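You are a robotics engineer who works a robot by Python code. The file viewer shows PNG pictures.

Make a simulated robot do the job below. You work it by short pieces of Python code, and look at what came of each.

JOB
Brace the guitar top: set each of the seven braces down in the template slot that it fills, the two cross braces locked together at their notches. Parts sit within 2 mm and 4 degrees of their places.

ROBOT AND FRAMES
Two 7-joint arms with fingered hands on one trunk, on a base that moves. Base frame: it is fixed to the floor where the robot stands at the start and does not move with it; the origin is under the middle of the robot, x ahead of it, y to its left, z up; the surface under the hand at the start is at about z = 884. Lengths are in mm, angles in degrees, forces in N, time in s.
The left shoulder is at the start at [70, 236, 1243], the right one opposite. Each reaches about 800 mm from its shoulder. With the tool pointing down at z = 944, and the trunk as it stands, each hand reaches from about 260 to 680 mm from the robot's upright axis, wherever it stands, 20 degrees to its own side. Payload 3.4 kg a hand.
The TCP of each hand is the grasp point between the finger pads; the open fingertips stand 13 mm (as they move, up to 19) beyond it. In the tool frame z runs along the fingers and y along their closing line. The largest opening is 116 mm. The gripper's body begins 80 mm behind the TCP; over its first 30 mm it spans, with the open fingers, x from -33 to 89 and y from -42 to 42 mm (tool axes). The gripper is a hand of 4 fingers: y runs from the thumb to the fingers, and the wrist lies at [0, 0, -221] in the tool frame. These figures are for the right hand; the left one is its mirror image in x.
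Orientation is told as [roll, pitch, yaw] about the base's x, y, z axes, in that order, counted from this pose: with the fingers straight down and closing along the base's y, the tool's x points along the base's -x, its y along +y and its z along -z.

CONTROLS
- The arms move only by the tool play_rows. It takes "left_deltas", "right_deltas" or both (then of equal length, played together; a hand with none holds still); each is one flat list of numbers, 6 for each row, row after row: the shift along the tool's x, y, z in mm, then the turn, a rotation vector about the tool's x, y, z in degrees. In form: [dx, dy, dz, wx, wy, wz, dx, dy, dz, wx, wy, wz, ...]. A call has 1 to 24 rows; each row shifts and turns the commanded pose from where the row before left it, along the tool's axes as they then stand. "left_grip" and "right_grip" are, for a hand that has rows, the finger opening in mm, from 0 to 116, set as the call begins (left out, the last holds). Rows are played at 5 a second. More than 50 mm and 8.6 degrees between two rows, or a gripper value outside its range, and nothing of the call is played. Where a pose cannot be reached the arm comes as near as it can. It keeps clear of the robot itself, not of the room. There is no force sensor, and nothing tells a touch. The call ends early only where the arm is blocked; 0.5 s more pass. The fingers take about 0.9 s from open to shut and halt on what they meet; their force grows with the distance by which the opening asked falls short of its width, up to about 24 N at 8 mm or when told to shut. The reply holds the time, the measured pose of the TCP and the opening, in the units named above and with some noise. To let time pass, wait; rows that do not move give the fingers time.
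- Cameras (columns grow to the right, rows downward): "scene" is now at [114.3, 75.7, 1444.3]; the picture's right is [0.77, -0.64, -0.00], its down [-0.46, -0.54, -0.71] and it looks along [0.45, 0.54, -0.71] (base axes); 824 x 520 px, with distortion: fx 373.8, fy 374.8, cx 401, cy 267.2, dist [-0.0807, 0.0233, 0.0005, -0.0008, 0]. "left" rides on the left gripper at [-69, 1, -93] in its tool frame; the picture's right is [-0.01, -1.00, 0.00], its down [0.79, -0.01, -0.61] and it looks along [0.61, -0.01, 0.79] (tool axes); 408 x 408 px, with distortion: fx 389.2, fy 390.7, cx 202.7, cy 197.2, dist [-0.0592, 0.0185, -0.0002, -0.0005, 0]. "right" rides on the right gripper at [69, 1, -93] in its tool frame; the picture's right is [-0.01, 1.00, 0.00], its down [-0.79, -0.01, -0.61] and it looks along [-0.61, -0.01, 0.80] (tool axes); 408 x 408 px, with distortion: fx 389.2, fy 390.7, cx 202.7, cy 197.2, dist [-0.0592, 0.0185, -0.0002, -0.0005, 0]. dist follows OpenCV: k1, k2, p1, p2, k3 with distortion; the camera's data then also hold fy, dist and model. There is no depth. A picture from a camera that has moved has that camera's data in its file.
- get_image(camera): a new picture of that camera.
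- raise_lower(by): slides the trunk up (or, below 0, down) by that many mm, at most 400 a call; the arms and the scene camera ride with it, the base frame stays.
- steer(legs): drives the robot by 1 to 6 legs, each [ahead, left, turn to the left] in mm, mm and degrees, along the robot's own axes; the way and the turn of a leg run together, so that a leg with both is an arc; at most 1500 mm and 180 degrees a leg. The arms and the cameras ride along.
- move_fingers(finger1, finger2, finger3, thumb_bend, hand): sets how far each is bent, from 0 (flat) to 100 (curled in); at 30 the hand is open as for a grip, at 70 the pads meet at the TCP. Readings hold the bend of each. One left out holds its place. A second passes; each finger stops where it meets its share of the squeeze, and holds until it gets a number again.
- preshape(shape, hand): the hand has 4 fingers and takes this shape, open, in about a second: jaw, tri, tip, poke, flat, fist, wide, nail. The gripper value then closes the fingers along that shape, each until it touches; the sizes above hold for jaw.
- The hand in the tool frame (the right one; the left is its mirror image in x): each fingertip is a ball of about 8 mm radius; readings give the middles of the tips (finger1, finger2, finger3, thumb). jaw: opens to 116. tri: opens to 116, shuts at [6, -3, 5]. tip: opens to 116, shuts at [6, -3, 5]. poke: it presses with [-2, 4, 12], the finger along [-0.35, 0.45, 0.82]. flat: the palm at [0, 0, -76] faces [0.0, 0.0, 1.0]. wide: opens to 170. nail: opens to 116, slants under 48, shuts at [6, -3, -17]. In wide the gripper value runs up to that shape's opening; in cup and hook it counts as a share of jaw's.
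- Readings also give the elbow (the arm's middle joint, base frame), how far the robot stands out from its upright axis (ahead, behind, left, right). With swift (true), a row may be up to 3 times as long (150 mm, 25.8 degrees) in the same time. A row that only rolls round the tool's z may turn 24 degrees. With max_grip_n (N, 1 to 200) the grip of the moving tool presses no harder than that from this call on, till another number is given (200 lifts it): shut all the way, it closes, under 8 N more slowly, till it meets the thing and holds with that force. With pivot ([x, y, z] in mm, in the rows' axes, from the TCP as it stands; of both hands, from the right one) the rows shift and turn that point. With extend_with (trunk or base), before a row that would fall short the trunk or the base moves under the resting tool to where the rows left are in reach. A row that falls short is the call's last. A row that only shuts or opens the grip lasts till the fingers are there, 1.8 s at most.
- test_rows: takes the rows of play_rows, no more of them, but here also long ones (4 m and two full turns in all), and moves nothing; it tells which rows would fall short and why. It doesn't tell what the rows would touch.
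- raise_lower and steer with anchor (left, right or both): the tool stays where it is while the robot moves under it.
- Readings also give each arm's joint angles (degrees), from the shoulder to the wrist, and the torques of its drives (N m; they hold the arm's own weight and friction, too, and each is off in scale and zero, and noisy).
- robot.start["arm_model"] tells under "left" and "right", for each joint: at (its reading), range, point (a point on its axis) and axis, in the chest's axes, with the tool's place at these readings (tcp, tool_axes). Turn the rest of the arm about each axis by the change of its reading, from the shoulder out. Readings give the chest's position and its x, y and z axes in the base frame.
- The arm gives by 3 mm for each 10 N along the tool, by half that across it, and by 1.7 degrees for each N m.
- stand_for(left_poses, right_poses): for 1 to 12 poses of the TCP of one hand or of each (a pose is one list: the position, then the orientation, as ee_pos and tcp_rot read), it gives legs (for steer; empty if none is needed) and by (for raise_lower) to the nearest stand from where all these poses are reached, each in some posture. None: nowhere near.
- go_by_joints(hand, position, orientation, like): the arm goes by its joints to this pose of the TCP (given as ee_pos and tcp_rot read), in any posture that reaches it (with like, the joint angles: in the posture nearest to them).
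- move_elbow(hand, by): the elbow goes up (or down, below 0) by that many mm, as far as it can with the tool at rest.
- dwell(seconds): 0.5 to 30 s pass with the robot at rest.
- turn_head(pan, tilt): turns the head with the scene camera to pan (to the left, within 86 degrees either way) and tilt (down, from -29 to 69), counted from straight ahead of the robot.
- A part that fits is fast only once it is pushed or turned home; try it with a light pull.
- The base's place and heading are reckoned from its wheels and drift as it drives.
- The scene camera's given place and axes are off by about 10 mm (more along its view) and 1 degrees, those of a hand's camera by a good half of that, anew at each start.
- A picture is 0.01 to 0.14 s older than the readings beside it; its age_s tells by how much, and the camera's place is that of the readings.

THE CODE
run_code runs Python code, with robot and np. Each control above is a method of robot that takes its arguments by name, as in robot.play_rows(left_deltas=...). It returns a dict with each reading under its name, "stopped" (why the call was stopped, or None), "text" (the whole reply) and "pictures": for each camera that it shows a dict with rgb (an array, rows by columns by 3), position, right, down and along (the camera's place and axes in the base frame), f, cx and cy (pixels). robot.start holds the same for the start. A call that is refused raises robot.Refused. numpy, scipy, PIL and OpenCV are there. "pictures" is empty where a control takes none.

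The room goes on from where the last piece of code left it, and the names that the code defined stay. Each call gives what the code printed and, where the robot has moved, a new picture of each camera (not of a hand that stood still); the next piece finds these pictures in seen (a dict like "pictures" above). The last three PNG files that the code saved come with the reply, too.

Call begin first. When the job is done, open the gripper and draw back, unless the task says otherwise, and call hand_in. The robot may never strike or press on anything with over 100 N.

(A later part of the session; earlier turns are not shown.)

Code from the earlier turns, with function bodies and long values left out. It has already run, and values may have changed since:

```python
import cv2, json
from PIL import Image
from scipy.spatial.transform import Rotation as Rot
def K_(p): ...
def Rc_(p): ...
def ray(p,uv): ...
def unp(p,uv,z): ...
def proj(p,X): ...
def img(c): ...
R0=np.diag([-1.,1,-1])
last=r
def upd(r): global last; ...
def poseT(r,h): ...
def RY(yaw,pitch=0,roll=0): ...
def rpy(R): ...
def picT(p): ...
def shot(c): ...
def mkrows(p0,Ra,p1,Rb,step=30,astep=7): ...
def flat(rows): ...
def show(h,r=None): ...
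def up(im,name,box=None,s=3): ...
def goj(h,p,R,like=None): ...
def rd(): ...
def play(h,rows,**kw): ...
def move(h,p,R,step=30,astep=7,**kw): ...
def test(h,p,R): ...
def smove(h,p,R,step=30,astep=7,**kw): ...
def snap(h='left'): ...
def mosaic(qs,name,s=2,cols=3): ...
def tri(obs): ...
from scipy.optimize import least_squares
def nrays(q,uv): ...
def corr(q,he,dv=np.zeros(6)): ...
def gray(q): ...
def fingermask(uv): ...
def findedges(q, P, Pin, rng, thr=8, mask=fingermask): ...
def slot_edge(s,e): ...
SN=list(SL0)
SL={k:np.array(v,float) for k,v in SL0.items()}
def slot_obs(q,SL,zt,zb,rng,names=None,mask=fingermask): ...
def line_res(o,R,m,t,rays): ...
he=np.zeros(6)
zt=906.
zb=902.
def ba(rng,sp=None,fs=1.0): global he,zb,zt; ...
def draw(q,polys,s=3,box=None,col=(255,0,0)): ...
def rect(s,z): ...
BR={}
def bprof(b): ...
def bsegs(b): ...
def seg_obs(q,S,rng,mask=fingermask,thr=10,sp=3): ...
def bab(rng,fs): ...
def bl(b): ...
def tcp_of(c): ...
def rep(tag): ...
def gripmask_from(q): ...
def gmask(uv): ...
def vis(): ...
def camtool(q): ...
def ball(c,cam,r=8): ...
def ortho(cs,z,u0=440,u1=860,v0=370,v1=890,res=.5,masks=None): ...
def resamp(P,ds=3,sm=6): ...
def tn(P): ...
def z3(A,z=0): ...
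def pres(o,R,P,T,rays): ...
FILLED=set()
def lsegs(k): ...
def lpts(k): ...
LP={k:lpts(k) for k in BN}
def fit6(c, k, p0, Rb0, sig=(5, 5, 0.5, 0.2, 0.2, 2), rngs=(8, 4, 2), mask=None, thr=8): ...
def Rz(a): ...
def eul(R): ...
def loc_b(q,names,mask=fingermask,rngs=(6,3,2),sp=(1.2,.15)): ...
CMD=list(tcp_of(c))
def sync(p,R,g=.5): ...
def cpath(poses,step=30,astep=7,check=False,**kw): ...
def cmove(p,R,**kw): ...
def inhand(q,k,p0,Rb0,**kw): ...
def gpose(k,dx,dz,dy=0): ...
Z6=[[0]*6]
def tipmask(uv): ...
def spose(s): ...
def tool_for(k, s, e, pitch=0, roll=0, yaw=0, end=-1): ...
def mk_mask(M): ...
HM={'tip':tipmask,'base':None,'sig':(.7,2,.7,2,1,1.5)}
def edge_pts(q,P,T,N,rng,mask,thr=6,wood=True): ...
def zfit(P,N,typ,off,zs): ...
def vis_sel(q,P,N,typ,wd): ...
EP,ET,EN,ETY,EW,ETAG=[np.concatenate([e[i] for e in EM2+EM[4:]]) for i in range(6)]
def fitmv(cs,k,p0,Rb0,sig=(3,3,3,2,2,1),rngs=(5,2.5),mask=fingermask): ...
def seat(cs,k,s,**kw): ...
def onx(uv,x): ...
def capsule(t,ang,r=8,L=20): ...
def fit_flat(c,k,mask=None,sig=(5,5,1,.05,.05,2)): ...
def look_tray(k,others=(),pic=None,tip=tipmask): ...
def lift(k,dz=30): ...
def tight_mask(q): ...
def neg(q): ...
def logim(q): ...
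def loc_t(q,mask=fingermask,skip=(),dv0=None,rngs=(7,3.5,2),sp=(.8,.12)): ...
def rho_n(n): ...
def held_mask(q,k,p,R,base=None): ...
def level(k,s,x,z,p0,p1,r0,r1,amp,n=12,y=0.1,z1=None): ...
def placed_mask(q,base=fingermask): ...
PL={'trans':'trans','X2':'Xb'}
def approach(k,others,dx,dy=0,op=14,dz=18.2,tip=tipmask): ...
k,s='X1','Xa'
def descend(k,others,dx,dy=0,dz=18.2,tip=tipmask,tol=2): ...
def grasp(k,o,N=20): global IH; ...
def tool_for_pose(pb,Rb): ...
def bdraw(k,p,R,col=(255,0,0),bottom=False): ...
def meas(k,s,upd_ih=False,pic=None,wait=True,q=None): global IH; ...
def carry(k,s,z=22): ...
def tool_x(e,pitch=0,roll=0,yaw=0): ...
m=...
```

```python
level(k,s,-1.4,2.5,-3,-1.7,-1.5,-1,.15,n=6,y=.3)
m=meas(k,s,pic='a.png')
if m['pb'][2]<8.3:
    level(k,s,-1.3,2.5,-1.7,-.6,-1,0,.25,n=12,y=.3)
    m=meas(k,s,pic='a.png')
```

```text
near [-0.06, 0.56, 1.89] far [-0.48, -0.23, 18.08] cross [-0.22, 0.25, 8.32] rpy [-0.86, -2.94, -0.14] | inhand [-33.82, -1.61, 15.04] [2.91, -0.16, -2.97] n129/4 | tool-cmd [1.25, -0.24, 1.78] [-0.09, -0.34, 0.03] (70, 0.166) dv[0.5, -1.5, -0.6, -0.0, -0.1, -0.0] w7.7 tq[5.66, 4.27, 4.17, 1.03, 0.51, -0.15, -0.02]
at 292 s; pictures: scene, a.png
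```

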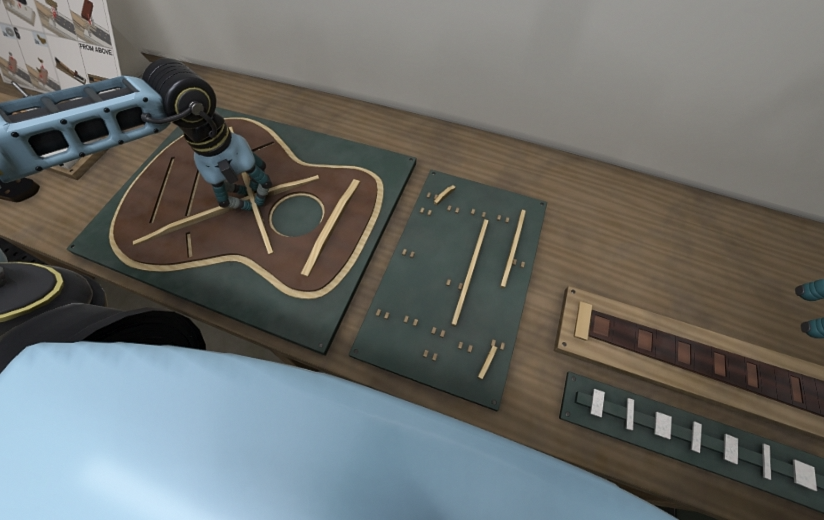

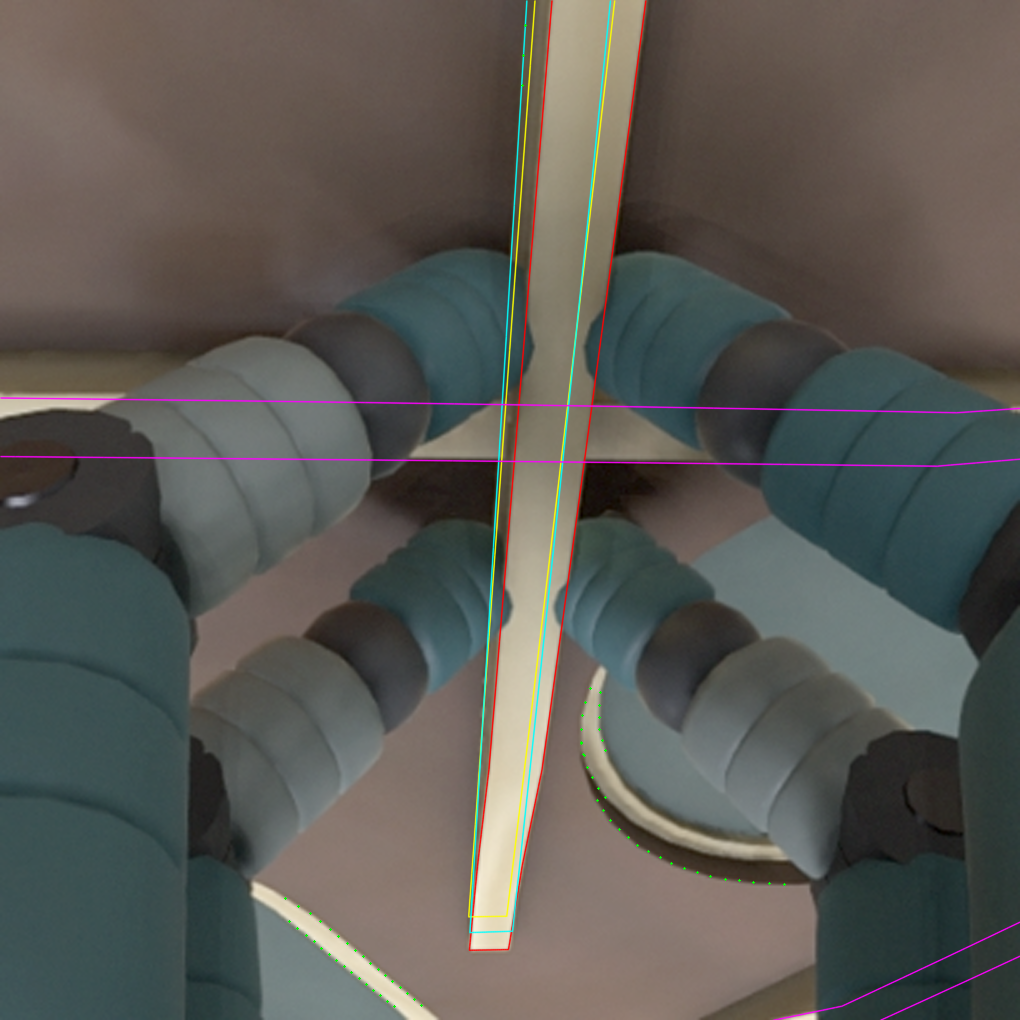

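```python
for x in (-.4,.5,1.4,2.3):
    cmove(*tool_for(k,s,[x,.3,2.5],pitch=-1.7,roll=-.5),step=.3)
    m=meas(k,s,pic='a.png')
    cz=m['near'][2]+(m['far'][2]-m['near'][2])*125.2/315.3
    if cz<7.3: break
```

```text
near [0.08, 0.18, 3.9] far [-0.14, -0.05, 15.72] cross [-0.0, 0.09, 8.6] rpy [-0.25, -2.15, -0.04] | inhand [-33.84, -1.42, 14.95] [3.21, 0.18, -2.82] n130/4 | tool-cmd [0.59, -0.48, 1.79] [-0.26, 0.1, 0.0] (68, 0.147) dv[0.6, -1.3, -0.9, -0.0, -0.1, -0.1] w7.7 tq[6.14, 4.5, 4.68, 0.46, 0.18, -0.37, -0.07]
near [0.0, 0.59, 3.94] far [-0.22, -0.16, 15.78] cross [-0.09, 0.29, 8.64] rpy [-0.83, -2.15, -0.14] | inhand [-33.81, -1.58, 14.95] [2.66, 0.18, -2.85] n130/4 | tool-cmd [-0.36, -0.12, 1.82] [-0.3, 0.11, -0.06] (68, 0.152) dv[0.7, -1.3, -0.9, -0.0, -0.1, -0.0] w7.7 tq[6.05, 5.27, 4.44, 0.38, 0.08, -0.12, -0.04]
near [1.09, 0.53, 3.33] far [1.0, -0.67, 11.04] cross [1.05, 0.06, 6.39] rpy [-1.31, -1.4, -0.22] | inhand [-33.76, -1.66, 15.74] [2.18, 0.69, -2.8] n126/4 | tool-cmd [-0.03, -0.22, 0.08] [-0.3, 0.34, -0.16] (66, 0.108) dv[-1.2, 1.2, -0.2, -0.1, -0.1, 0.0] w7.7 tq[7.18, 5.52, 5.67, 0.03, -0.15, -0.28, -0.08]
at 297 s; pictures: scene, a.png
```

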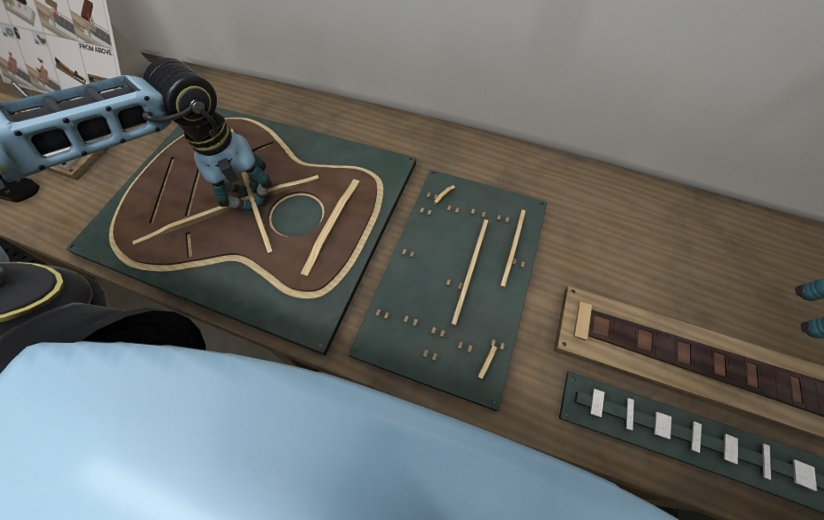

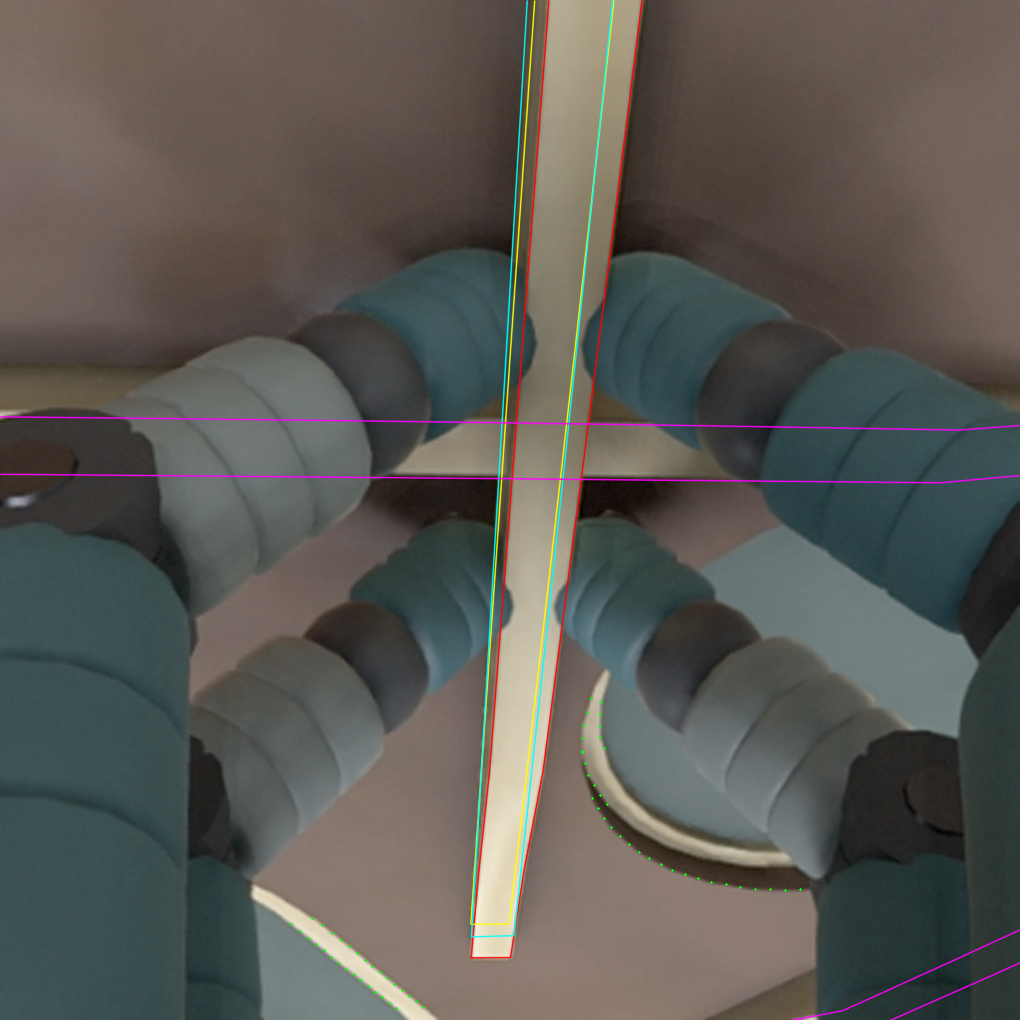

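```python
level(k,s,.2,2.2,-1.7,-.7,-.5,.5,.2,n=12,y=.3)
m=meas(k,s)
level(k,s,0,2.2,-.7,.1,.5,1,.3,n=12,y=.3,z1=2)
m=meas(k,s,pic='a.png')
```

```text
near [-0.12, 0.61, 2.41] far [-0.14, -0.73, 5.67] cross [-0.13, 0.08, 3.71] rpy [0.25, -0.59, -0.24] | inhand [-33.79, -1.68, 15.59] [2.24, 0.66, -2.87] n125/4 | tool-cmd [-0.14, -0.35, -0.25] [0.21, 0.19, -0.11] (53, 0.146) dv[-0.9, 0.2, -0.7, -0.1, -0.1, -0.0] w7.7 tq[7.46, 5.5, 5.5, 0.39, -0.01, -0.16, -0.06]
near [0.08, 0.55, 3.56] far [0.08, -0.37, 3.8] cross [0.08, 0.18, 3.66] rpy [0.5, -0.04, -0.17] | inhand [-33.76, -1.69, 15.54] [2.33, 0.61, -2.92] n127/4 | tool-cmd [0.23, -0.18, 1.61] [-0.14, -0.02, 0.02] (53, 0.111) dv[-0.1, -1.5, -0.5, 0.0, -0.1, -0.0] w7.7 tq[6.26, 5.34, 4.52, 0.47, 0.0, -0.16, -0.09]
at 303 s; pictures: scene, a.png
```

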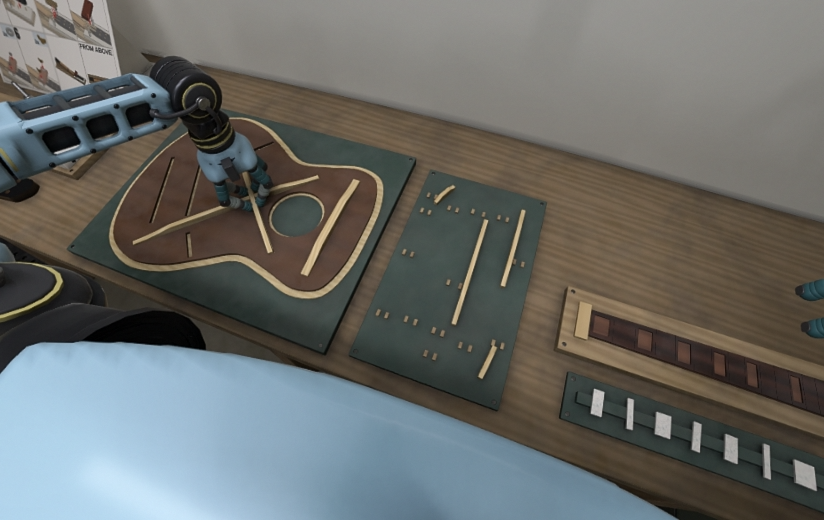

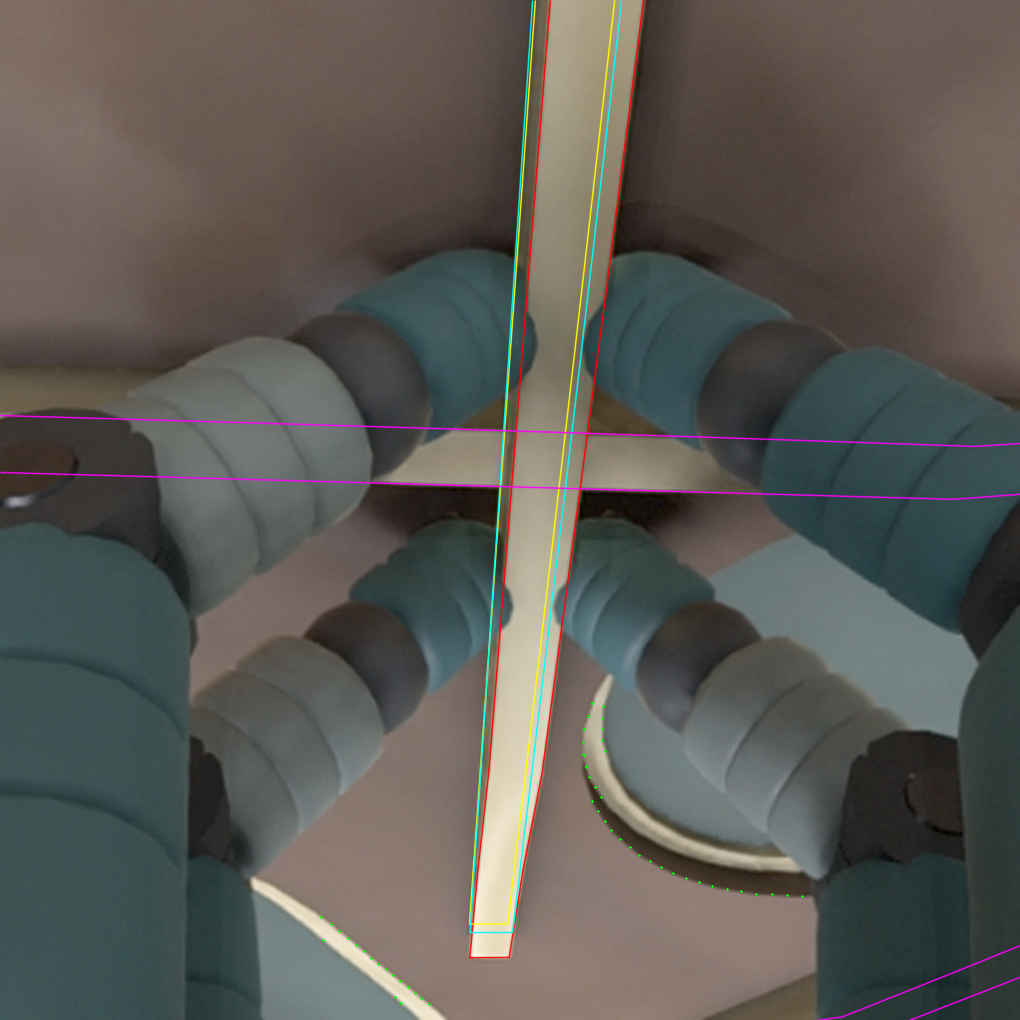

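```python
def release(k,s,op=24,up_=1.5):
    cmove(CMD[0]+[0,0,up_],CMD[1],step=.8)
    play('left',Z6*5,left_grip=op)
    HM_=dict(HM); HM['sig']=(1.5,3,3,2,1.5,1.5); HM['base']=None
    m=meas(k,s,pic='a.png'); HM.update(HM_); return m
m=release(k,s)
```

```text
near [-1.6, 0.0, 0.01] far [-1.6, 0.01, -0.26] cross [-1.6, 0.01, -0.1] rpy [0.54, 0.05, 0.0] | inhand [-32.95, -0.99, 20.41] [2.07, 0.47, -2.7] n126/4 | tool-cmd [-0.57, -0.84, 1.33] [0.16, 0.21, -0.04] (58, 0.137) dv[-0.4, -0.1, -0.7, -0.1, -0.1, 0.0] w24.2 tq[6.6, 4.22, 4.59, -0.06, -0.24, -0.7, -0.1]
at 306 s; pictures: scene, left, a.png
```

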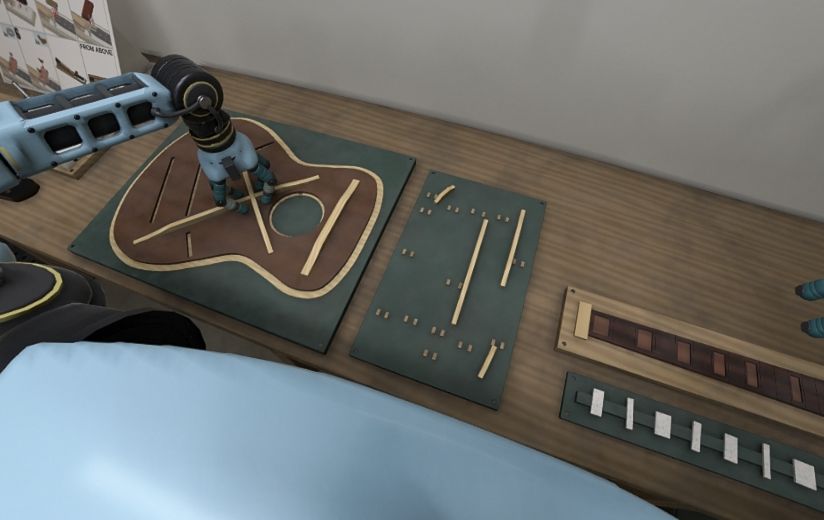

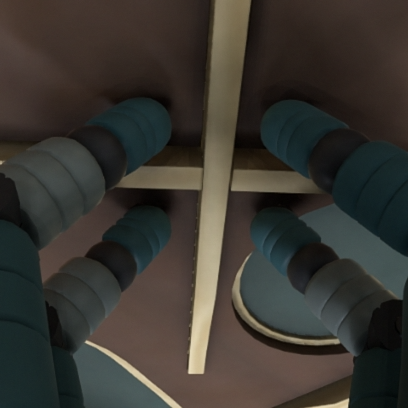

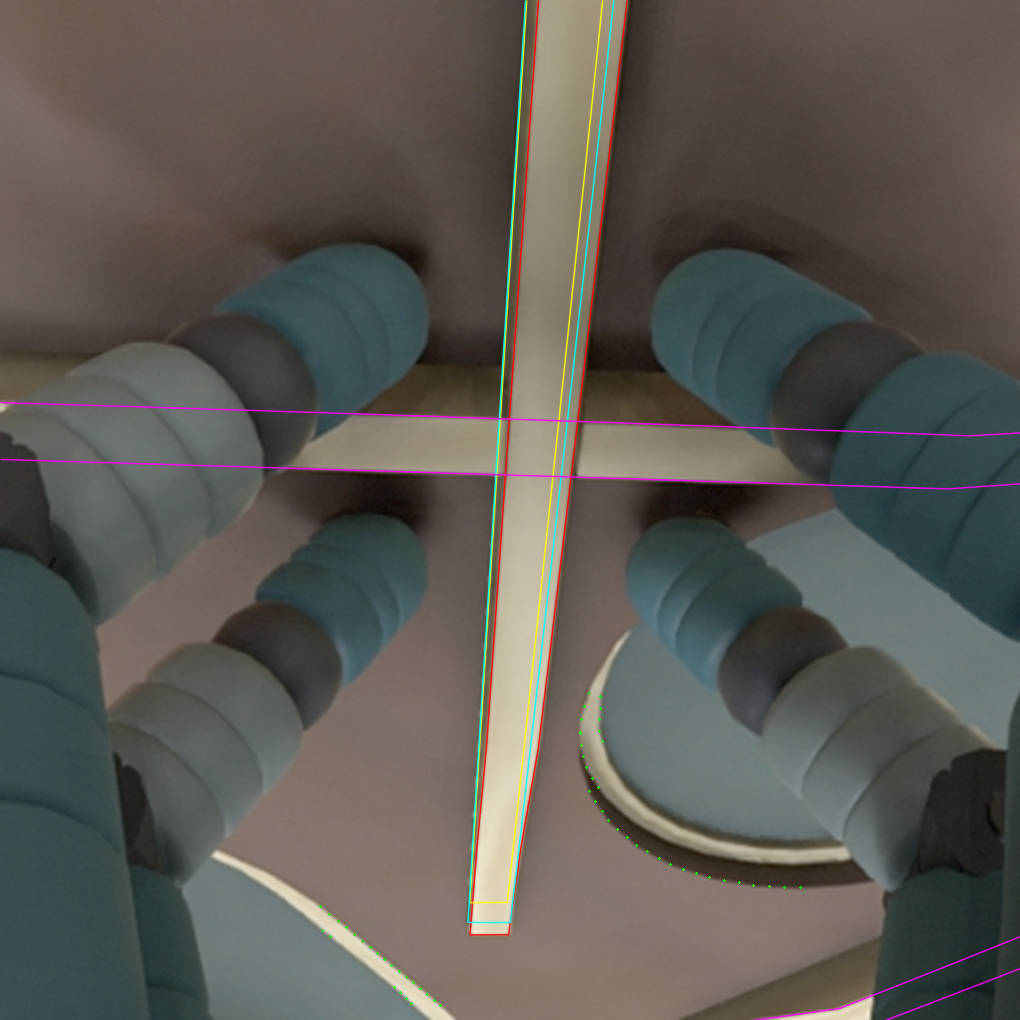

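```python
FILLED.add('Xa'); PL['X1']='Xa'
cmove(CMD[0]+[0,0,30],CMD[1],step=6)
def resync():
    rd(); q=shot('left'); p,R=tcp_of(corr(q,he)); print('resync',p-CMD[0],np.round(eul(R@CMD[1].T),2).tolist()); sync(p,R,.8)
cmove(CMD[0]+[0,0,45],RY(45),step=15); resync()
k,s='tone_l','tone_l'
cmove([650,300,1000],RY(0),check=True); resync()
o=approach(k,['tone_s'],0,op=16)
```

```text
resync [-1.6 -0.6 -1.4] [-0.31, 0.02, 0.11]
resync [-0.2 -0.3 -1.9] [0.45, -0.18, 0.18]
tone_l tool rel brace [-0.56, -0.16, 70.74] rpy [-0.2, 0.01, -0.19] {'n': 62, 'ends': 4, 'med': 0.061, 'x': [0.22, 0.0, 0.22, -0.0, -0.0, 0.02]} (159, 0.08) 16.8
tone_l tool rel brace [0.28, 0.41, 35.23] rpy [-0.49, -0.0, -0.19] {'n': 92, 'ends': 4, 'med': 0.117, 'x': [0.41, 0.01, 0.32, 0.0, -0.02, -0.0]} (134, 0.126) 16.8
at 319 s; pictures: scene, left, a.png
```

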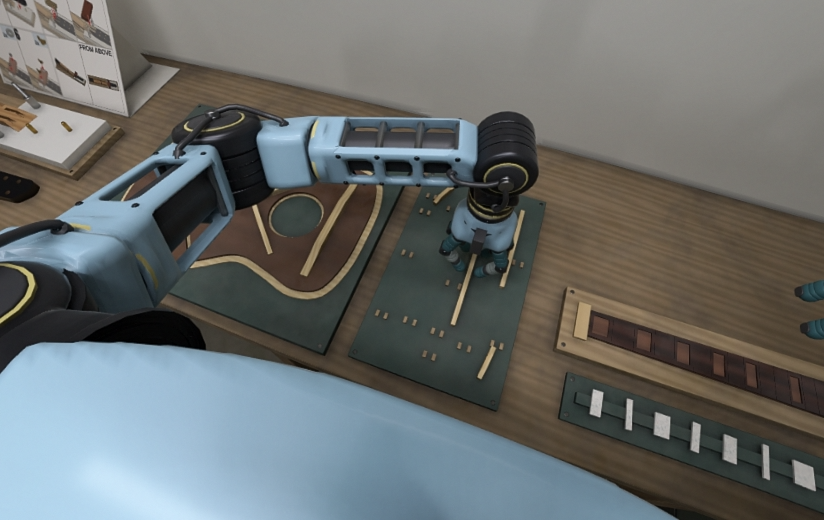

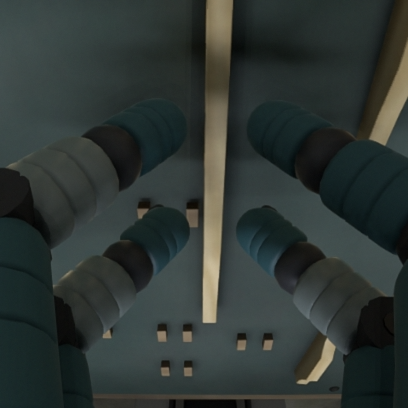

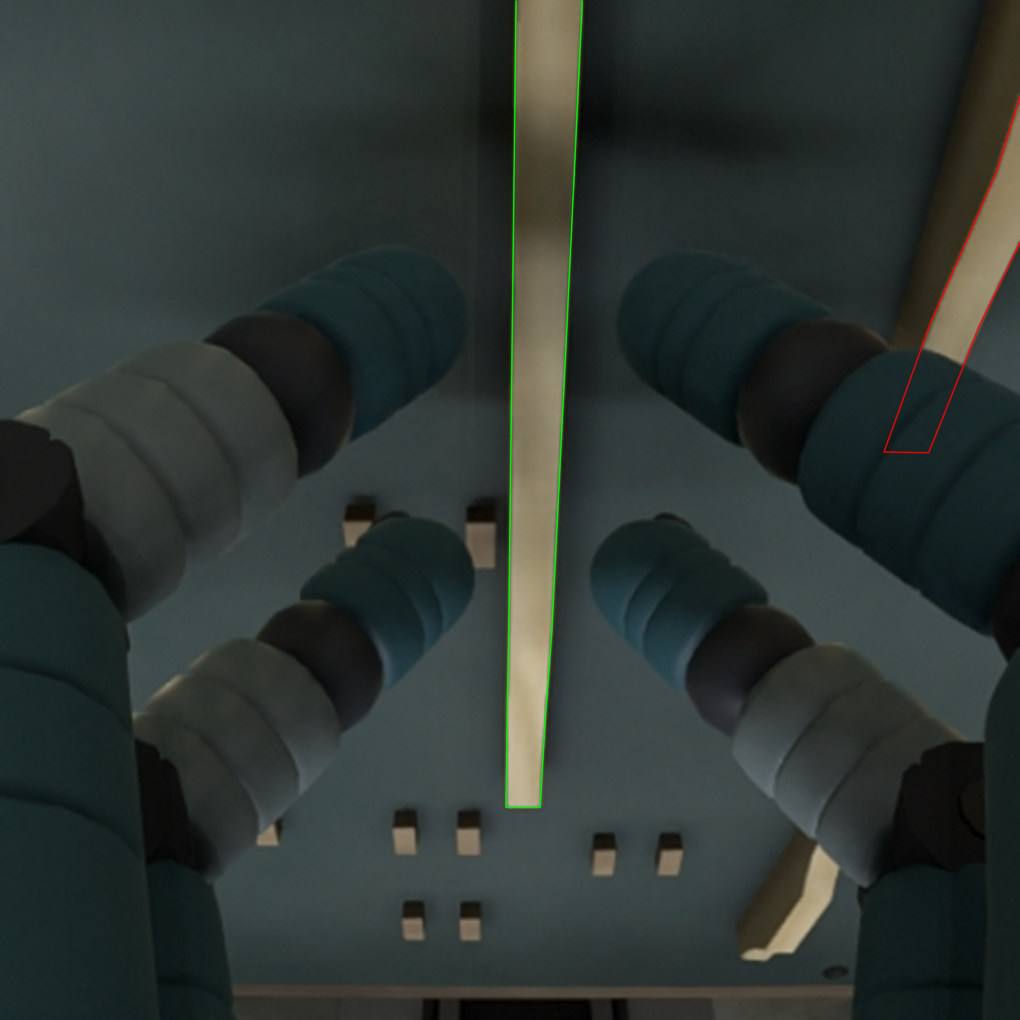

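```python
o=descend(k,['tone_s'],0,dz=16)
if abs(o['rel'][2]-16)>.7:
    cmove(CMD[0]+[0,0,16-o['rel'][2]],CMD[1]); o=look_tray(k,['tone_s'])
q=grasp(k,o,N=14)
```

```text
tone_l tool rel brace [1.48, -0.12, 24.94] rpy [-0.11, 0.05, -0.16] {'n': 102, 'ends': 4, 'med': 0.111, 'x': [0.03, 0.0, 0.06, 0.0, -0.01, -0.0]} (124, 0.122) 16.8
tone_l tool rel brace [-0.25, -0.54, 15.74] rpy [0.43, 0.17, -0.12] {'n': 107, 'ends': 4, 'med': 0.085, 'x': [-0.01, 0.0, -0.01, 0.0, -0.0, 0.0]} (119, 0.106) 16.8
before [-0.3  0.4 15.7] [-0.4 -0.2  0.1]
6.1 [[-18.1, 9.8, 3.7], [18.9, 9.0, 3.4], [19.3, -10.1, 3.3], [-18.3, -8.3, 4.7]]
lifted [ 2.6  0.5 15. ] [-1.4 -0.8  1.1] {'n': 110, 'ends': 4, 'med': 0.1, 'x': [-2.86, 0.09, -0.27, -0.91, -0.61, 0.97]} 6.1
at 329 s; pictures: scene, left, a.png
```

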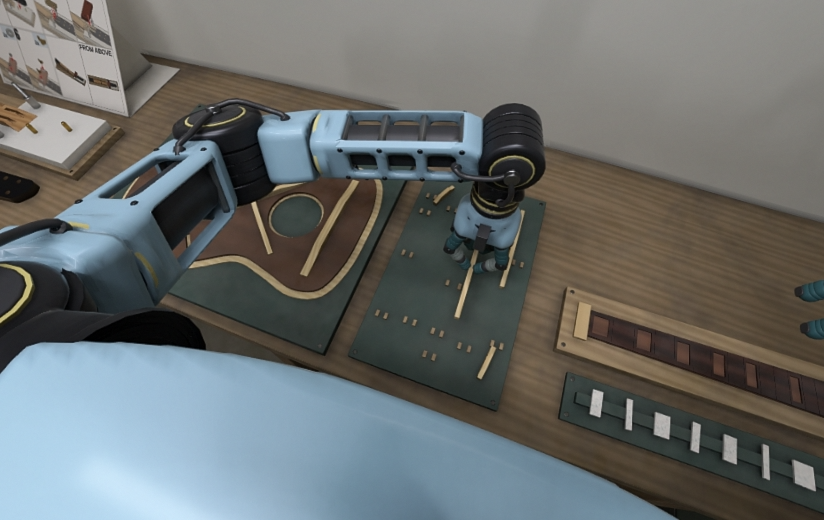

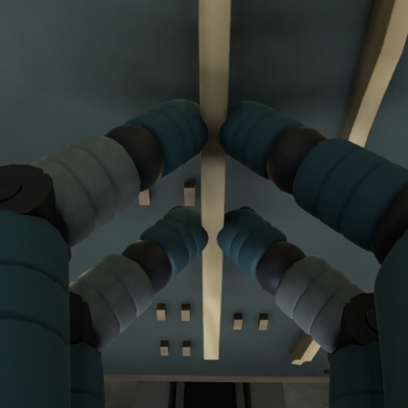

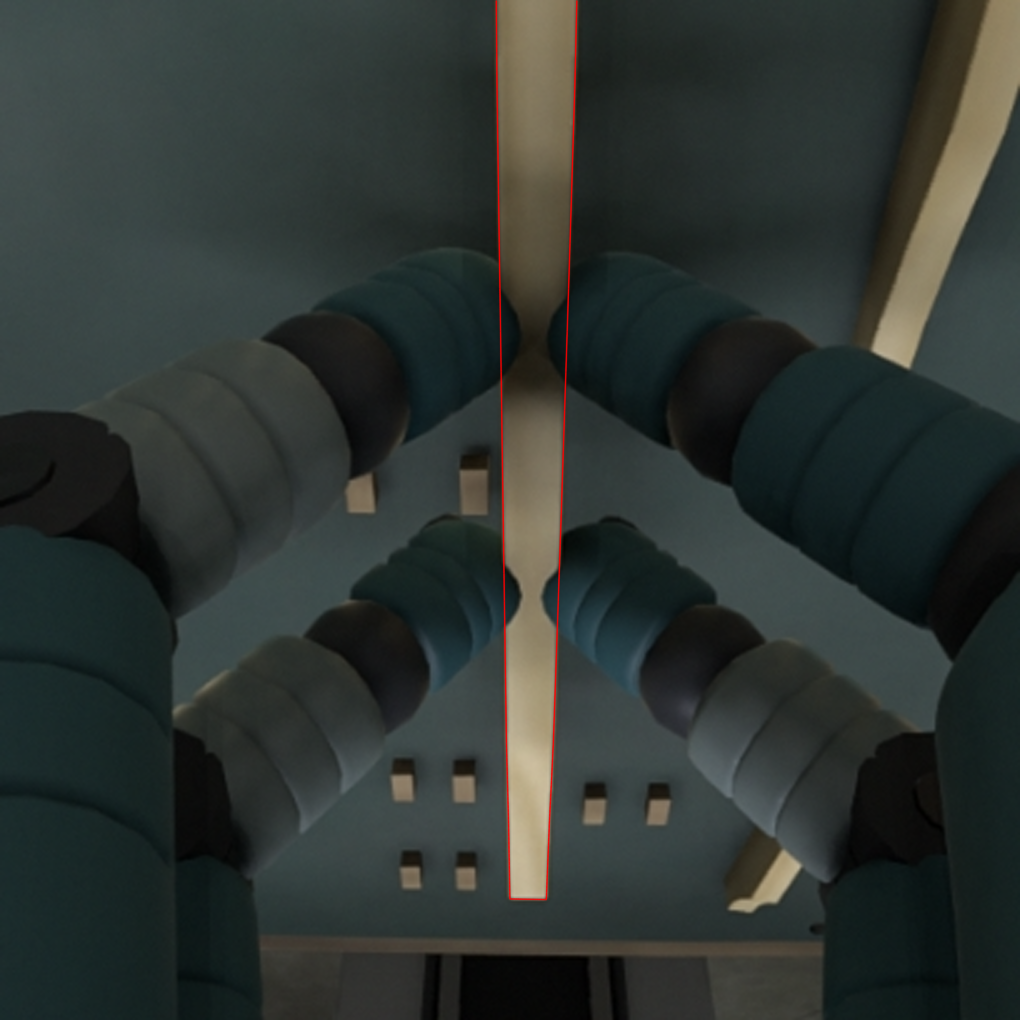

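```python
def fit6(c,k,p0,Rb0,sig=(5,5,.5,.2,.2,2),rngs=(8,4,2),mask=None,thr=6):
    P,T,N=LP[k]; x=np.zeros(6); Rc=Rc_(c); sig=np.array(sig,float); gray(c)
    def pose(x): return p0+Rb0@x[:3],Rb0@Rot.from_rotvec(np.radians(x[3:])).as_matrix()
    for rng in rngs:
        p,R=pose(x); idx,uv=edge_pts(c,P@R.T+p,T@R.T,N@R.T,rng,mask,thr)
        if len(idx)<6: return p,R,{'n':len(idx),'bad':True}
        rays=nrays(c,uv)
        def f(x):
            p,R=pose(x); return np.r_[pres(c['position'],Rc,P[idx]@R.T+p,T[idx]@R.T,rays),x/sig*.5]
        r=least_squares(f,x,loss=rho_n(len(idx)),f_scale=.3 if rng<5 else 2.); x=r.x
    p,R=pose(x); return p,R,{'n':len(idx),'ends':int((np.abs(T[idx,1])>.9).sum()),'med':round(float(np.median(np.abs(r.fun))),3),'x':np.round(x,2).tolist()}
p,R,inf=inhand(q,k,np.array([-.3,.4,15]),R0,sig=(.4,2,1,2,1,1.5),mask=tipmask,rngs=(12,6,3,2)); print(p,eul(R0.T@R),inf); IH=(p,R)
HM['bottom']=False; HM['sig']=(.2,2,.5,1.5,1,1.5)
m=carry(k,s,24)
cmove(*tool_for(k,s,[4,-1.2,9],pitch=-2.5,roll=-5),step=4,astep=2)
m=meas(k,s,True,'a.png'); sync(m['pt'],m['Rt'],.5); show('left')
```

```text
[-0.2  0.6 15. ] [-1.1  0.1  1.1] {'n': 106, 'ends': 4, 'med': 0.116, 'x': [-0.13, 0.22, 0.04, -1.11, 0.08, 1.1]}
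near [2.08, 0.92, 24.2] far [2.08, 1.55, 23.32] rpy [1.07, 0.24, 0.17] | inhand [-0.13, 0.58, 14.75] [0.06, 0.68, 0.84] n103/3 | tool-cmd [-0.96, 1.3, -0.45] [-0.1, -0.35, 0.42] (92, 0.087) dv[-0.0, -0.1, -0.1, -0.0, 0.1, -0.0] w5.1 tq[8.83, 6.85, 5.62, 0.03, 0.0, -0.11, -0.05]
near [3.9, -1.31, 8.46] far [3.61, 0.1, 19.28] rpy [-5.02, -3.02, 0.39] | inhand [-0.11, 0.61, 14.8] [0.26, 0.12, 0.94] n108/4 | tool-cmd [-0.13, 0.62, 0.43] [-0.21, 0.04, 0.22] (27, 0.12) dv[-0.1, 0.2, 0.1, 0.0, 0.0, -0.0] w5.1 tq[8.25, 6.72, 5.56, -0.19, 0.04, -0.18, -0.03]
left p [670.  761.8 930.7] rpy [-5.1, -3.1, 24.0] w 5.1 J [53.7, 83.0, -65.5, 75.0, -86.8, 73.3, -76.0]
at 341 s; pictures: scene, left, a.png
```

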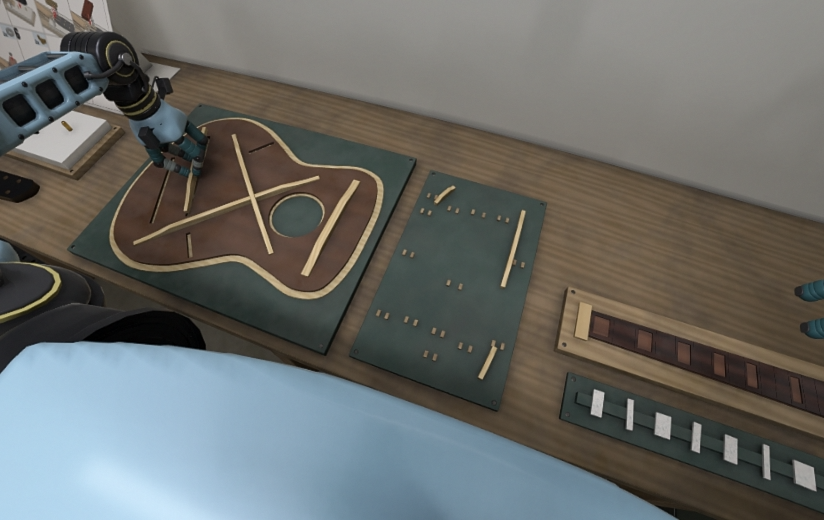

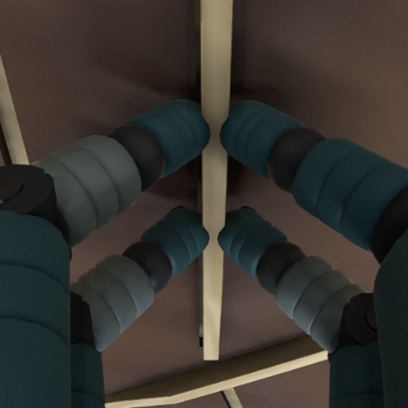

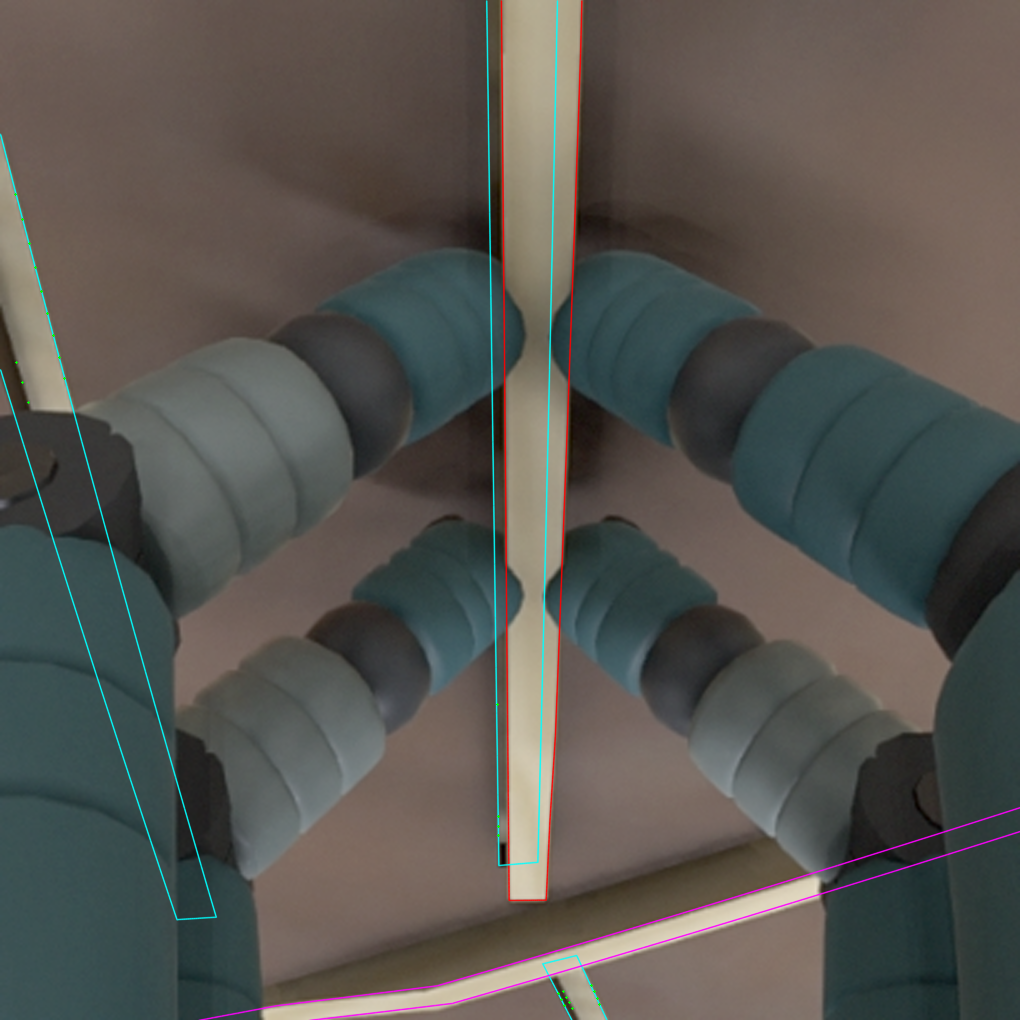

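```python
def enter(k,s,pitch=-2.5,zn=2.3,xw=-1.8):
    cmove(*tool_for(k,s,[4,-1.2,4.2],pitch=pitch,roll=-5),step=2)
    cmove(*tool_for(k,s,[4,.9,zn],pitch=pitch,roll=-4),step=.6)
    m=meas(k,s,pic='a.png')
    if m['near'][2]<4:
        cmove(*tool_for(k,s,[xw,.2,zn],pitch=pitch,roll=-2),step=1,astep=.6)
        m=meas(k,s,pic='a.png')
    return m
m=enter(k,s)
```

```text
near [4.47, -0.23, 1.71] far [4.14, 0.69, 13.42] rpy [-4.09, -3.26, 0.26] | inhand [-0.1, 0.56, 14.9] [0.25, -0.61, 1.25] n107/4 | tool-cmd [0.4, -0.59, 0.88] [-0.07, -0.06, -0.11] (10, 0.047) dv[0.0, -0.0, 0.2, -0.0, 0.0, 0.0] w4.2 tq[7.91, 7.7, 5.46, -0.37, -0.07, -0.13, -0.07]
near [-1.63, -0.17, 0.18] far [-2.04, 0.57, 13.16] rpy [-1.9, -3.62, 0.21] | inhand [-0.11, 0.67, 15.0] [0.45, -0.93, 1.09] n108/4 | tool-cmd [0.04, -0.02, 0.1] [-0.09, -0.07, 0.02] (15, 0.08) dv[0.2, -0.2, 0.3, 0.0, 0.0, -0.0] w4.1 tq[7.01, 7.62, 4.86, 0.12, 0.2, 0.41, -0.05]
at 346 s; pictures: scene, left, a.png
```

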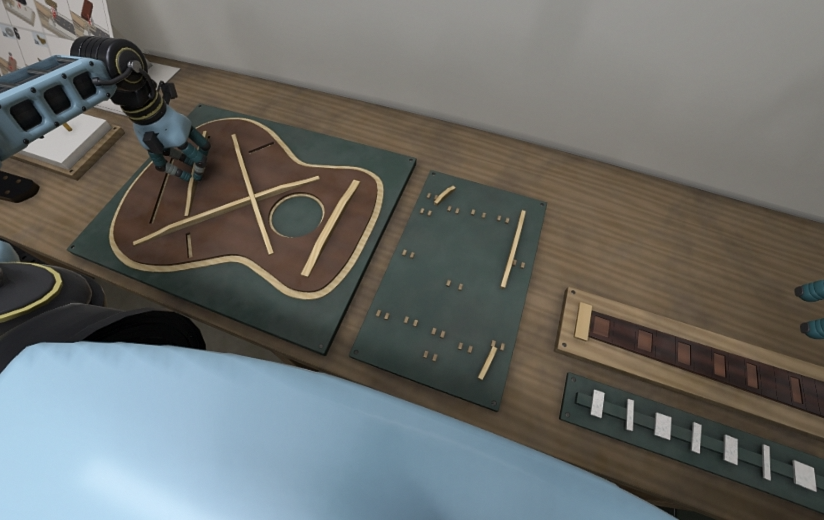

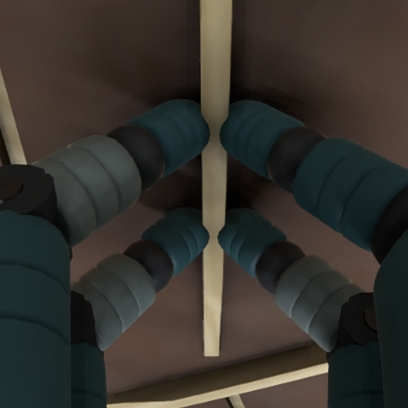

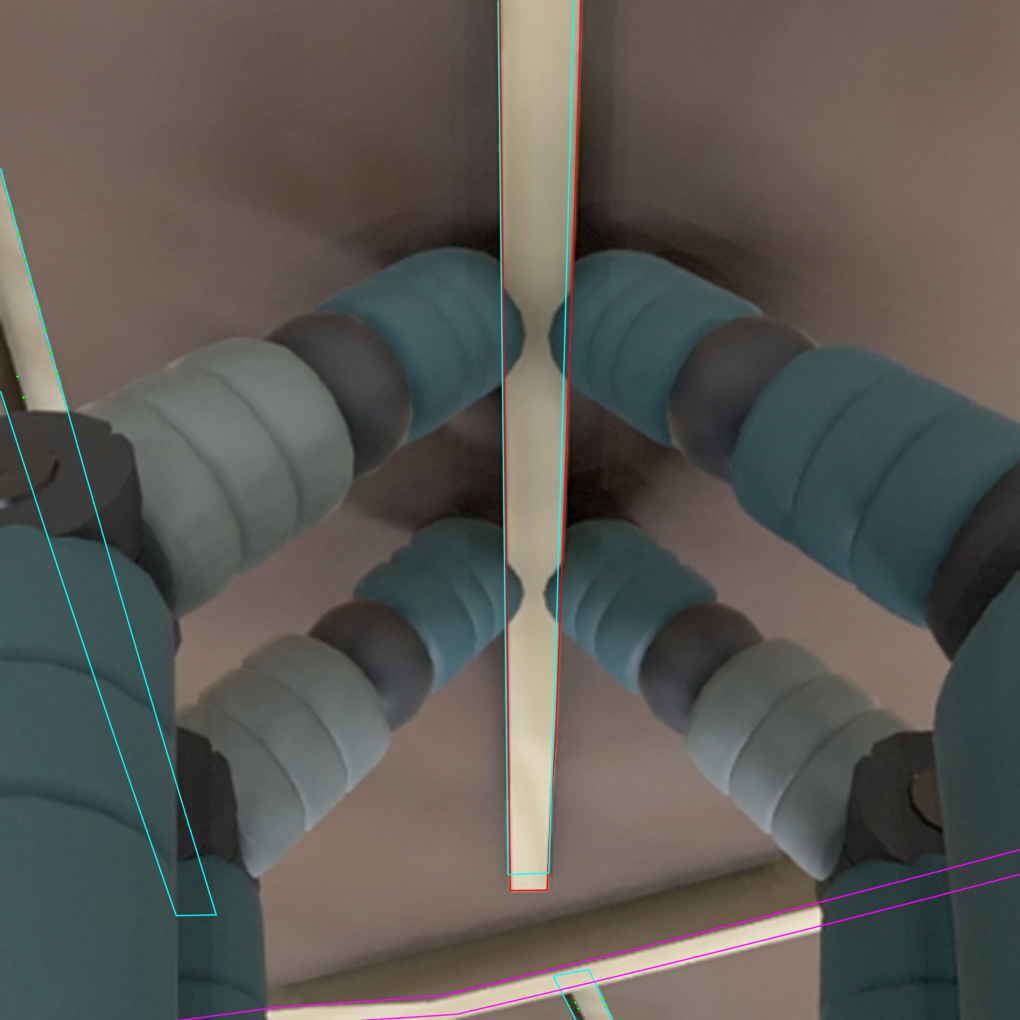

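```python
def loc_t(q,mask=fingermask,skip=(),dv0=None,rngs=(7,3.5,2),sp=(.8,.12),mask2=None):
    dv=np.zeros(6) if dv0 is None else dv0.copy(); Rc=Rc_(q); use=~np.isin(ETAG,list(FILLED)+list(skip)); gray(q)
    T3,N3=z3(ET),z3(EN); H,W=q['rgb'].shape[:2]
    if mask2 is not None:
        PB,TB,NB=[np.concatenate([LP[k_][i][::2]@spose(s_)[1].T+(spose(s_)[0] if i==0 else 0) for k_,s_ in PL.items()]) for i in range(3)]
        ok=np.linalg.norm(PB[:,:2]-[646,618],axis=1)>10; PB,TB,NB=PB[ok],TB[ok],NB[ok]
    for rng in rngs:
        c=corr(q,he,dv); z,ok=vis_sel(c,EP,EN,ETY,EW); ii=np.where(ok&use)[0]; P=z3(EP,z)
        idx,uv=edge_pts(logim(c),P[ii],T3[ii],N3[ii],rng,mask,thr=3); idx=ii[idx]; Pp,Tt=P[idx],T3[idx]
        d=c['position'][:2]-EP; hz=c['position'][2]-zt; s_=(d*EN).sum(1)/hz; sc=390/np.sqrt((d*d).sum(1)+hz*hz)/np.sqrt(1+s_*s_)
        dark=(ETY==1)&use&(((s_>0)&(np.minimum(s_*(zt-zb),EW)*sc>2.5))|((s_<0)&(ETAG!='o')&(-s_*(zt-zb)>EW+.3)&(EW*sc>2.5)))
        jj=np.where(dark)[0]; P2=z3(EP,zt)
        if len(jj):
            i2,uv2=edge_pts(neg(c),P2[jj],T3[jj],N3[jj],min(rng,4),mask,thr=4,wood=False); i2=jj[i2]
            uv=np.r_[uv,uv2]; Pp=np.r_[Pp,P2[i2]]; Tt=np.r_[Tt,T3[i2]]
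        if mask2 is not None:
            i3,uv3=edge_pts(c,PB,TB,NB,rng,mask2); uv=np.r_[uv,uv3]; Pp=np.r_[Pp,PB[i3]]; Tt=np.r_[Tt,TB[i3]]
        if len(uv)==0: break
        rays=nrays(q,uv)
        def f(x):
            o=q['position']+Rc@(he[:3]+x[:3]); R=Rc@Rot.from_rotvec(np.radians(he[3:]+x[3:])).as_matrix()
            return np.r_[pres(o,R,Pp,Tt,rays),x/np.array([sp[0]]*3+[sp[1]]*3)*.4]
        r=least_squares(f,dv,loss=rho_n(len(uv)),f_scale=.4 if rng<4 else 1.5); dv=r.x
    c=corr(q,he,dv); c['dv']=dv; c['fit']=(len(uv),round(float(np.median(np.abs(r.fun))),3)) if len(uv) else (0,0); c['uv']=uv
    return c
def meas(k,s,upd_ih=False,pic=None,wait=True,q=None):
    global IH
    if q is None:
        if wait: rd()
        q=shot('left')
    gray(q)
    p,R,inf=inhand(q,k,*IH,sig=HM['sig'],mask=HM['tip'],rngs=(12,6,3,2))
    hm=mk_mask(held_mask(q,k,p,R,HM['base']))
    c=loc_t(q,mask=placed_mask(q,hm),mask2=hm); pt,Rt=tcp_of(c)
    ps,Rs=spose(s); pb=Rs.T@(pt+Rt@p-ps); Rb=Rs.T@Rt@R; L=BR[k][3]
    near=pb+Rb@[-L/2,0,0]+[L/2,0,0]; far=pb+Rb@[L/2,0,0]-[L/2,0,0]
    f2=lambda a:np.round(a,2).tolist()
    print(f'near {f2(near)} far {f2(far)} rpy {f2(eul(Rb))} | inhand {f2(p)} {f2(eul(R0.T@R))} n{inf["n"]}/{inf.get("ends")} | tool-cmd {f2(Rs.T@(pt-CMD[0]))} {f2(eul(Rs.T@Rt@CMD[1].T@Rs))} {c["fit"]} dv{np.round(c["dv"],1).tolist()} w{last["left_gripper_width"]} tq{last["left_joint torques"]}')
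    if upd_ih: IH=(p,R)
    if pic:
        cc=dict(c); cc['rgb']=np.clip(255*(c['rgb']/255.)**.65,0,255).astype(np.uint8)
        im=draw(cc,bdraw(k,pt+Rt@p,Rt@R,bottom=HM.get('bottom',False))+[(rect(SL[n],zt),(0,255,255)) for n in SN if n not in FILLED]+sum([bdraw(k_,*spose(s_),(255,0,255)) for k_,s_ in PL.items()],[]),2.5)
        for u in c['uv']: cv2.circle(im,(int((u[0]+.5)*2.5),int((u[1]+.5)*2.5)),1,(0,255,0),-1)
        Image.fromarray(im).save(pic)
    return dict(q=q,c=c,pt=pt,Rt=Rt,near=near,far=far,Rb=Rb,ih=(p,R),pb=pb)
m=meas(k,s,True,wait=False)
level(k,s,-1.6,1.5,-3.2,-1.6,-2,-1,.25,n=6,z1=2.2)
m=meas(k,s,True)
level(k,s,-1.4,2.2,-1.6,0,-1,0,.35,n=12,z1=3.8)
m=meas(k,s,pic='a.png')
```

```text
near [-1.42, 0.14, -0.45] far [-1.84, 0.76, 12.68] rpy [-1.89, -3.66, 0.17] | inhand [-0.11, 0.66, 15.01] [0.44, -0.93, 1.09] n108/4 | tool-cmd [0.24, 0.23, -0.46] [-0.06, -0.12, -0.02] (56, 0.066) dv[-0.0, -0.5, 0.6, 0.1, -0.0, 0.0] w4.1 tq[7.01, 7.62, 4.86, 0.12, 0.2, 0.41, -0.05]
near [-1.06, 0.49, 1.53] far [-1.17, -0.09, 8.05] rpy [-1.0, -1.82, -0.16] | inhand [-0.09, 0.57, 14.98] [0.24, -1.18, 1.25] n108/4 | tool-cmd [0.55, 0.15, -0.31] [0.2, 0.02, -0.32] (71, 0.09) dv[-1.3, 0.7, -0.1, -0.0, -0.1, 0.0] w4.1 tq[8.36, 6.74, 5.53, -0.19, 0.0, -0.04, -0.07]
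near [-1.62, 0.53, 2.41] far [-1.64, -0.12, 5.23] rpy [-0.15, -0.79, -0.18] | inhand [-0.08, 0.45, 15.1] [0.06, -2.14, 1.21] n108/4 | tool-cmd [-0.18, 0.21, 0.14] [0.03, 0.18, -0.15] (86, 0.11) dv[-1.0, 0.0, 0.6, 0.0, -0.1, 0.0] w4.6 tq[7.87, 7.26, 4.82, 0.2, 0.14, 0.54, -0.08]
at 352 s; pictures: scene, left, a.png
```

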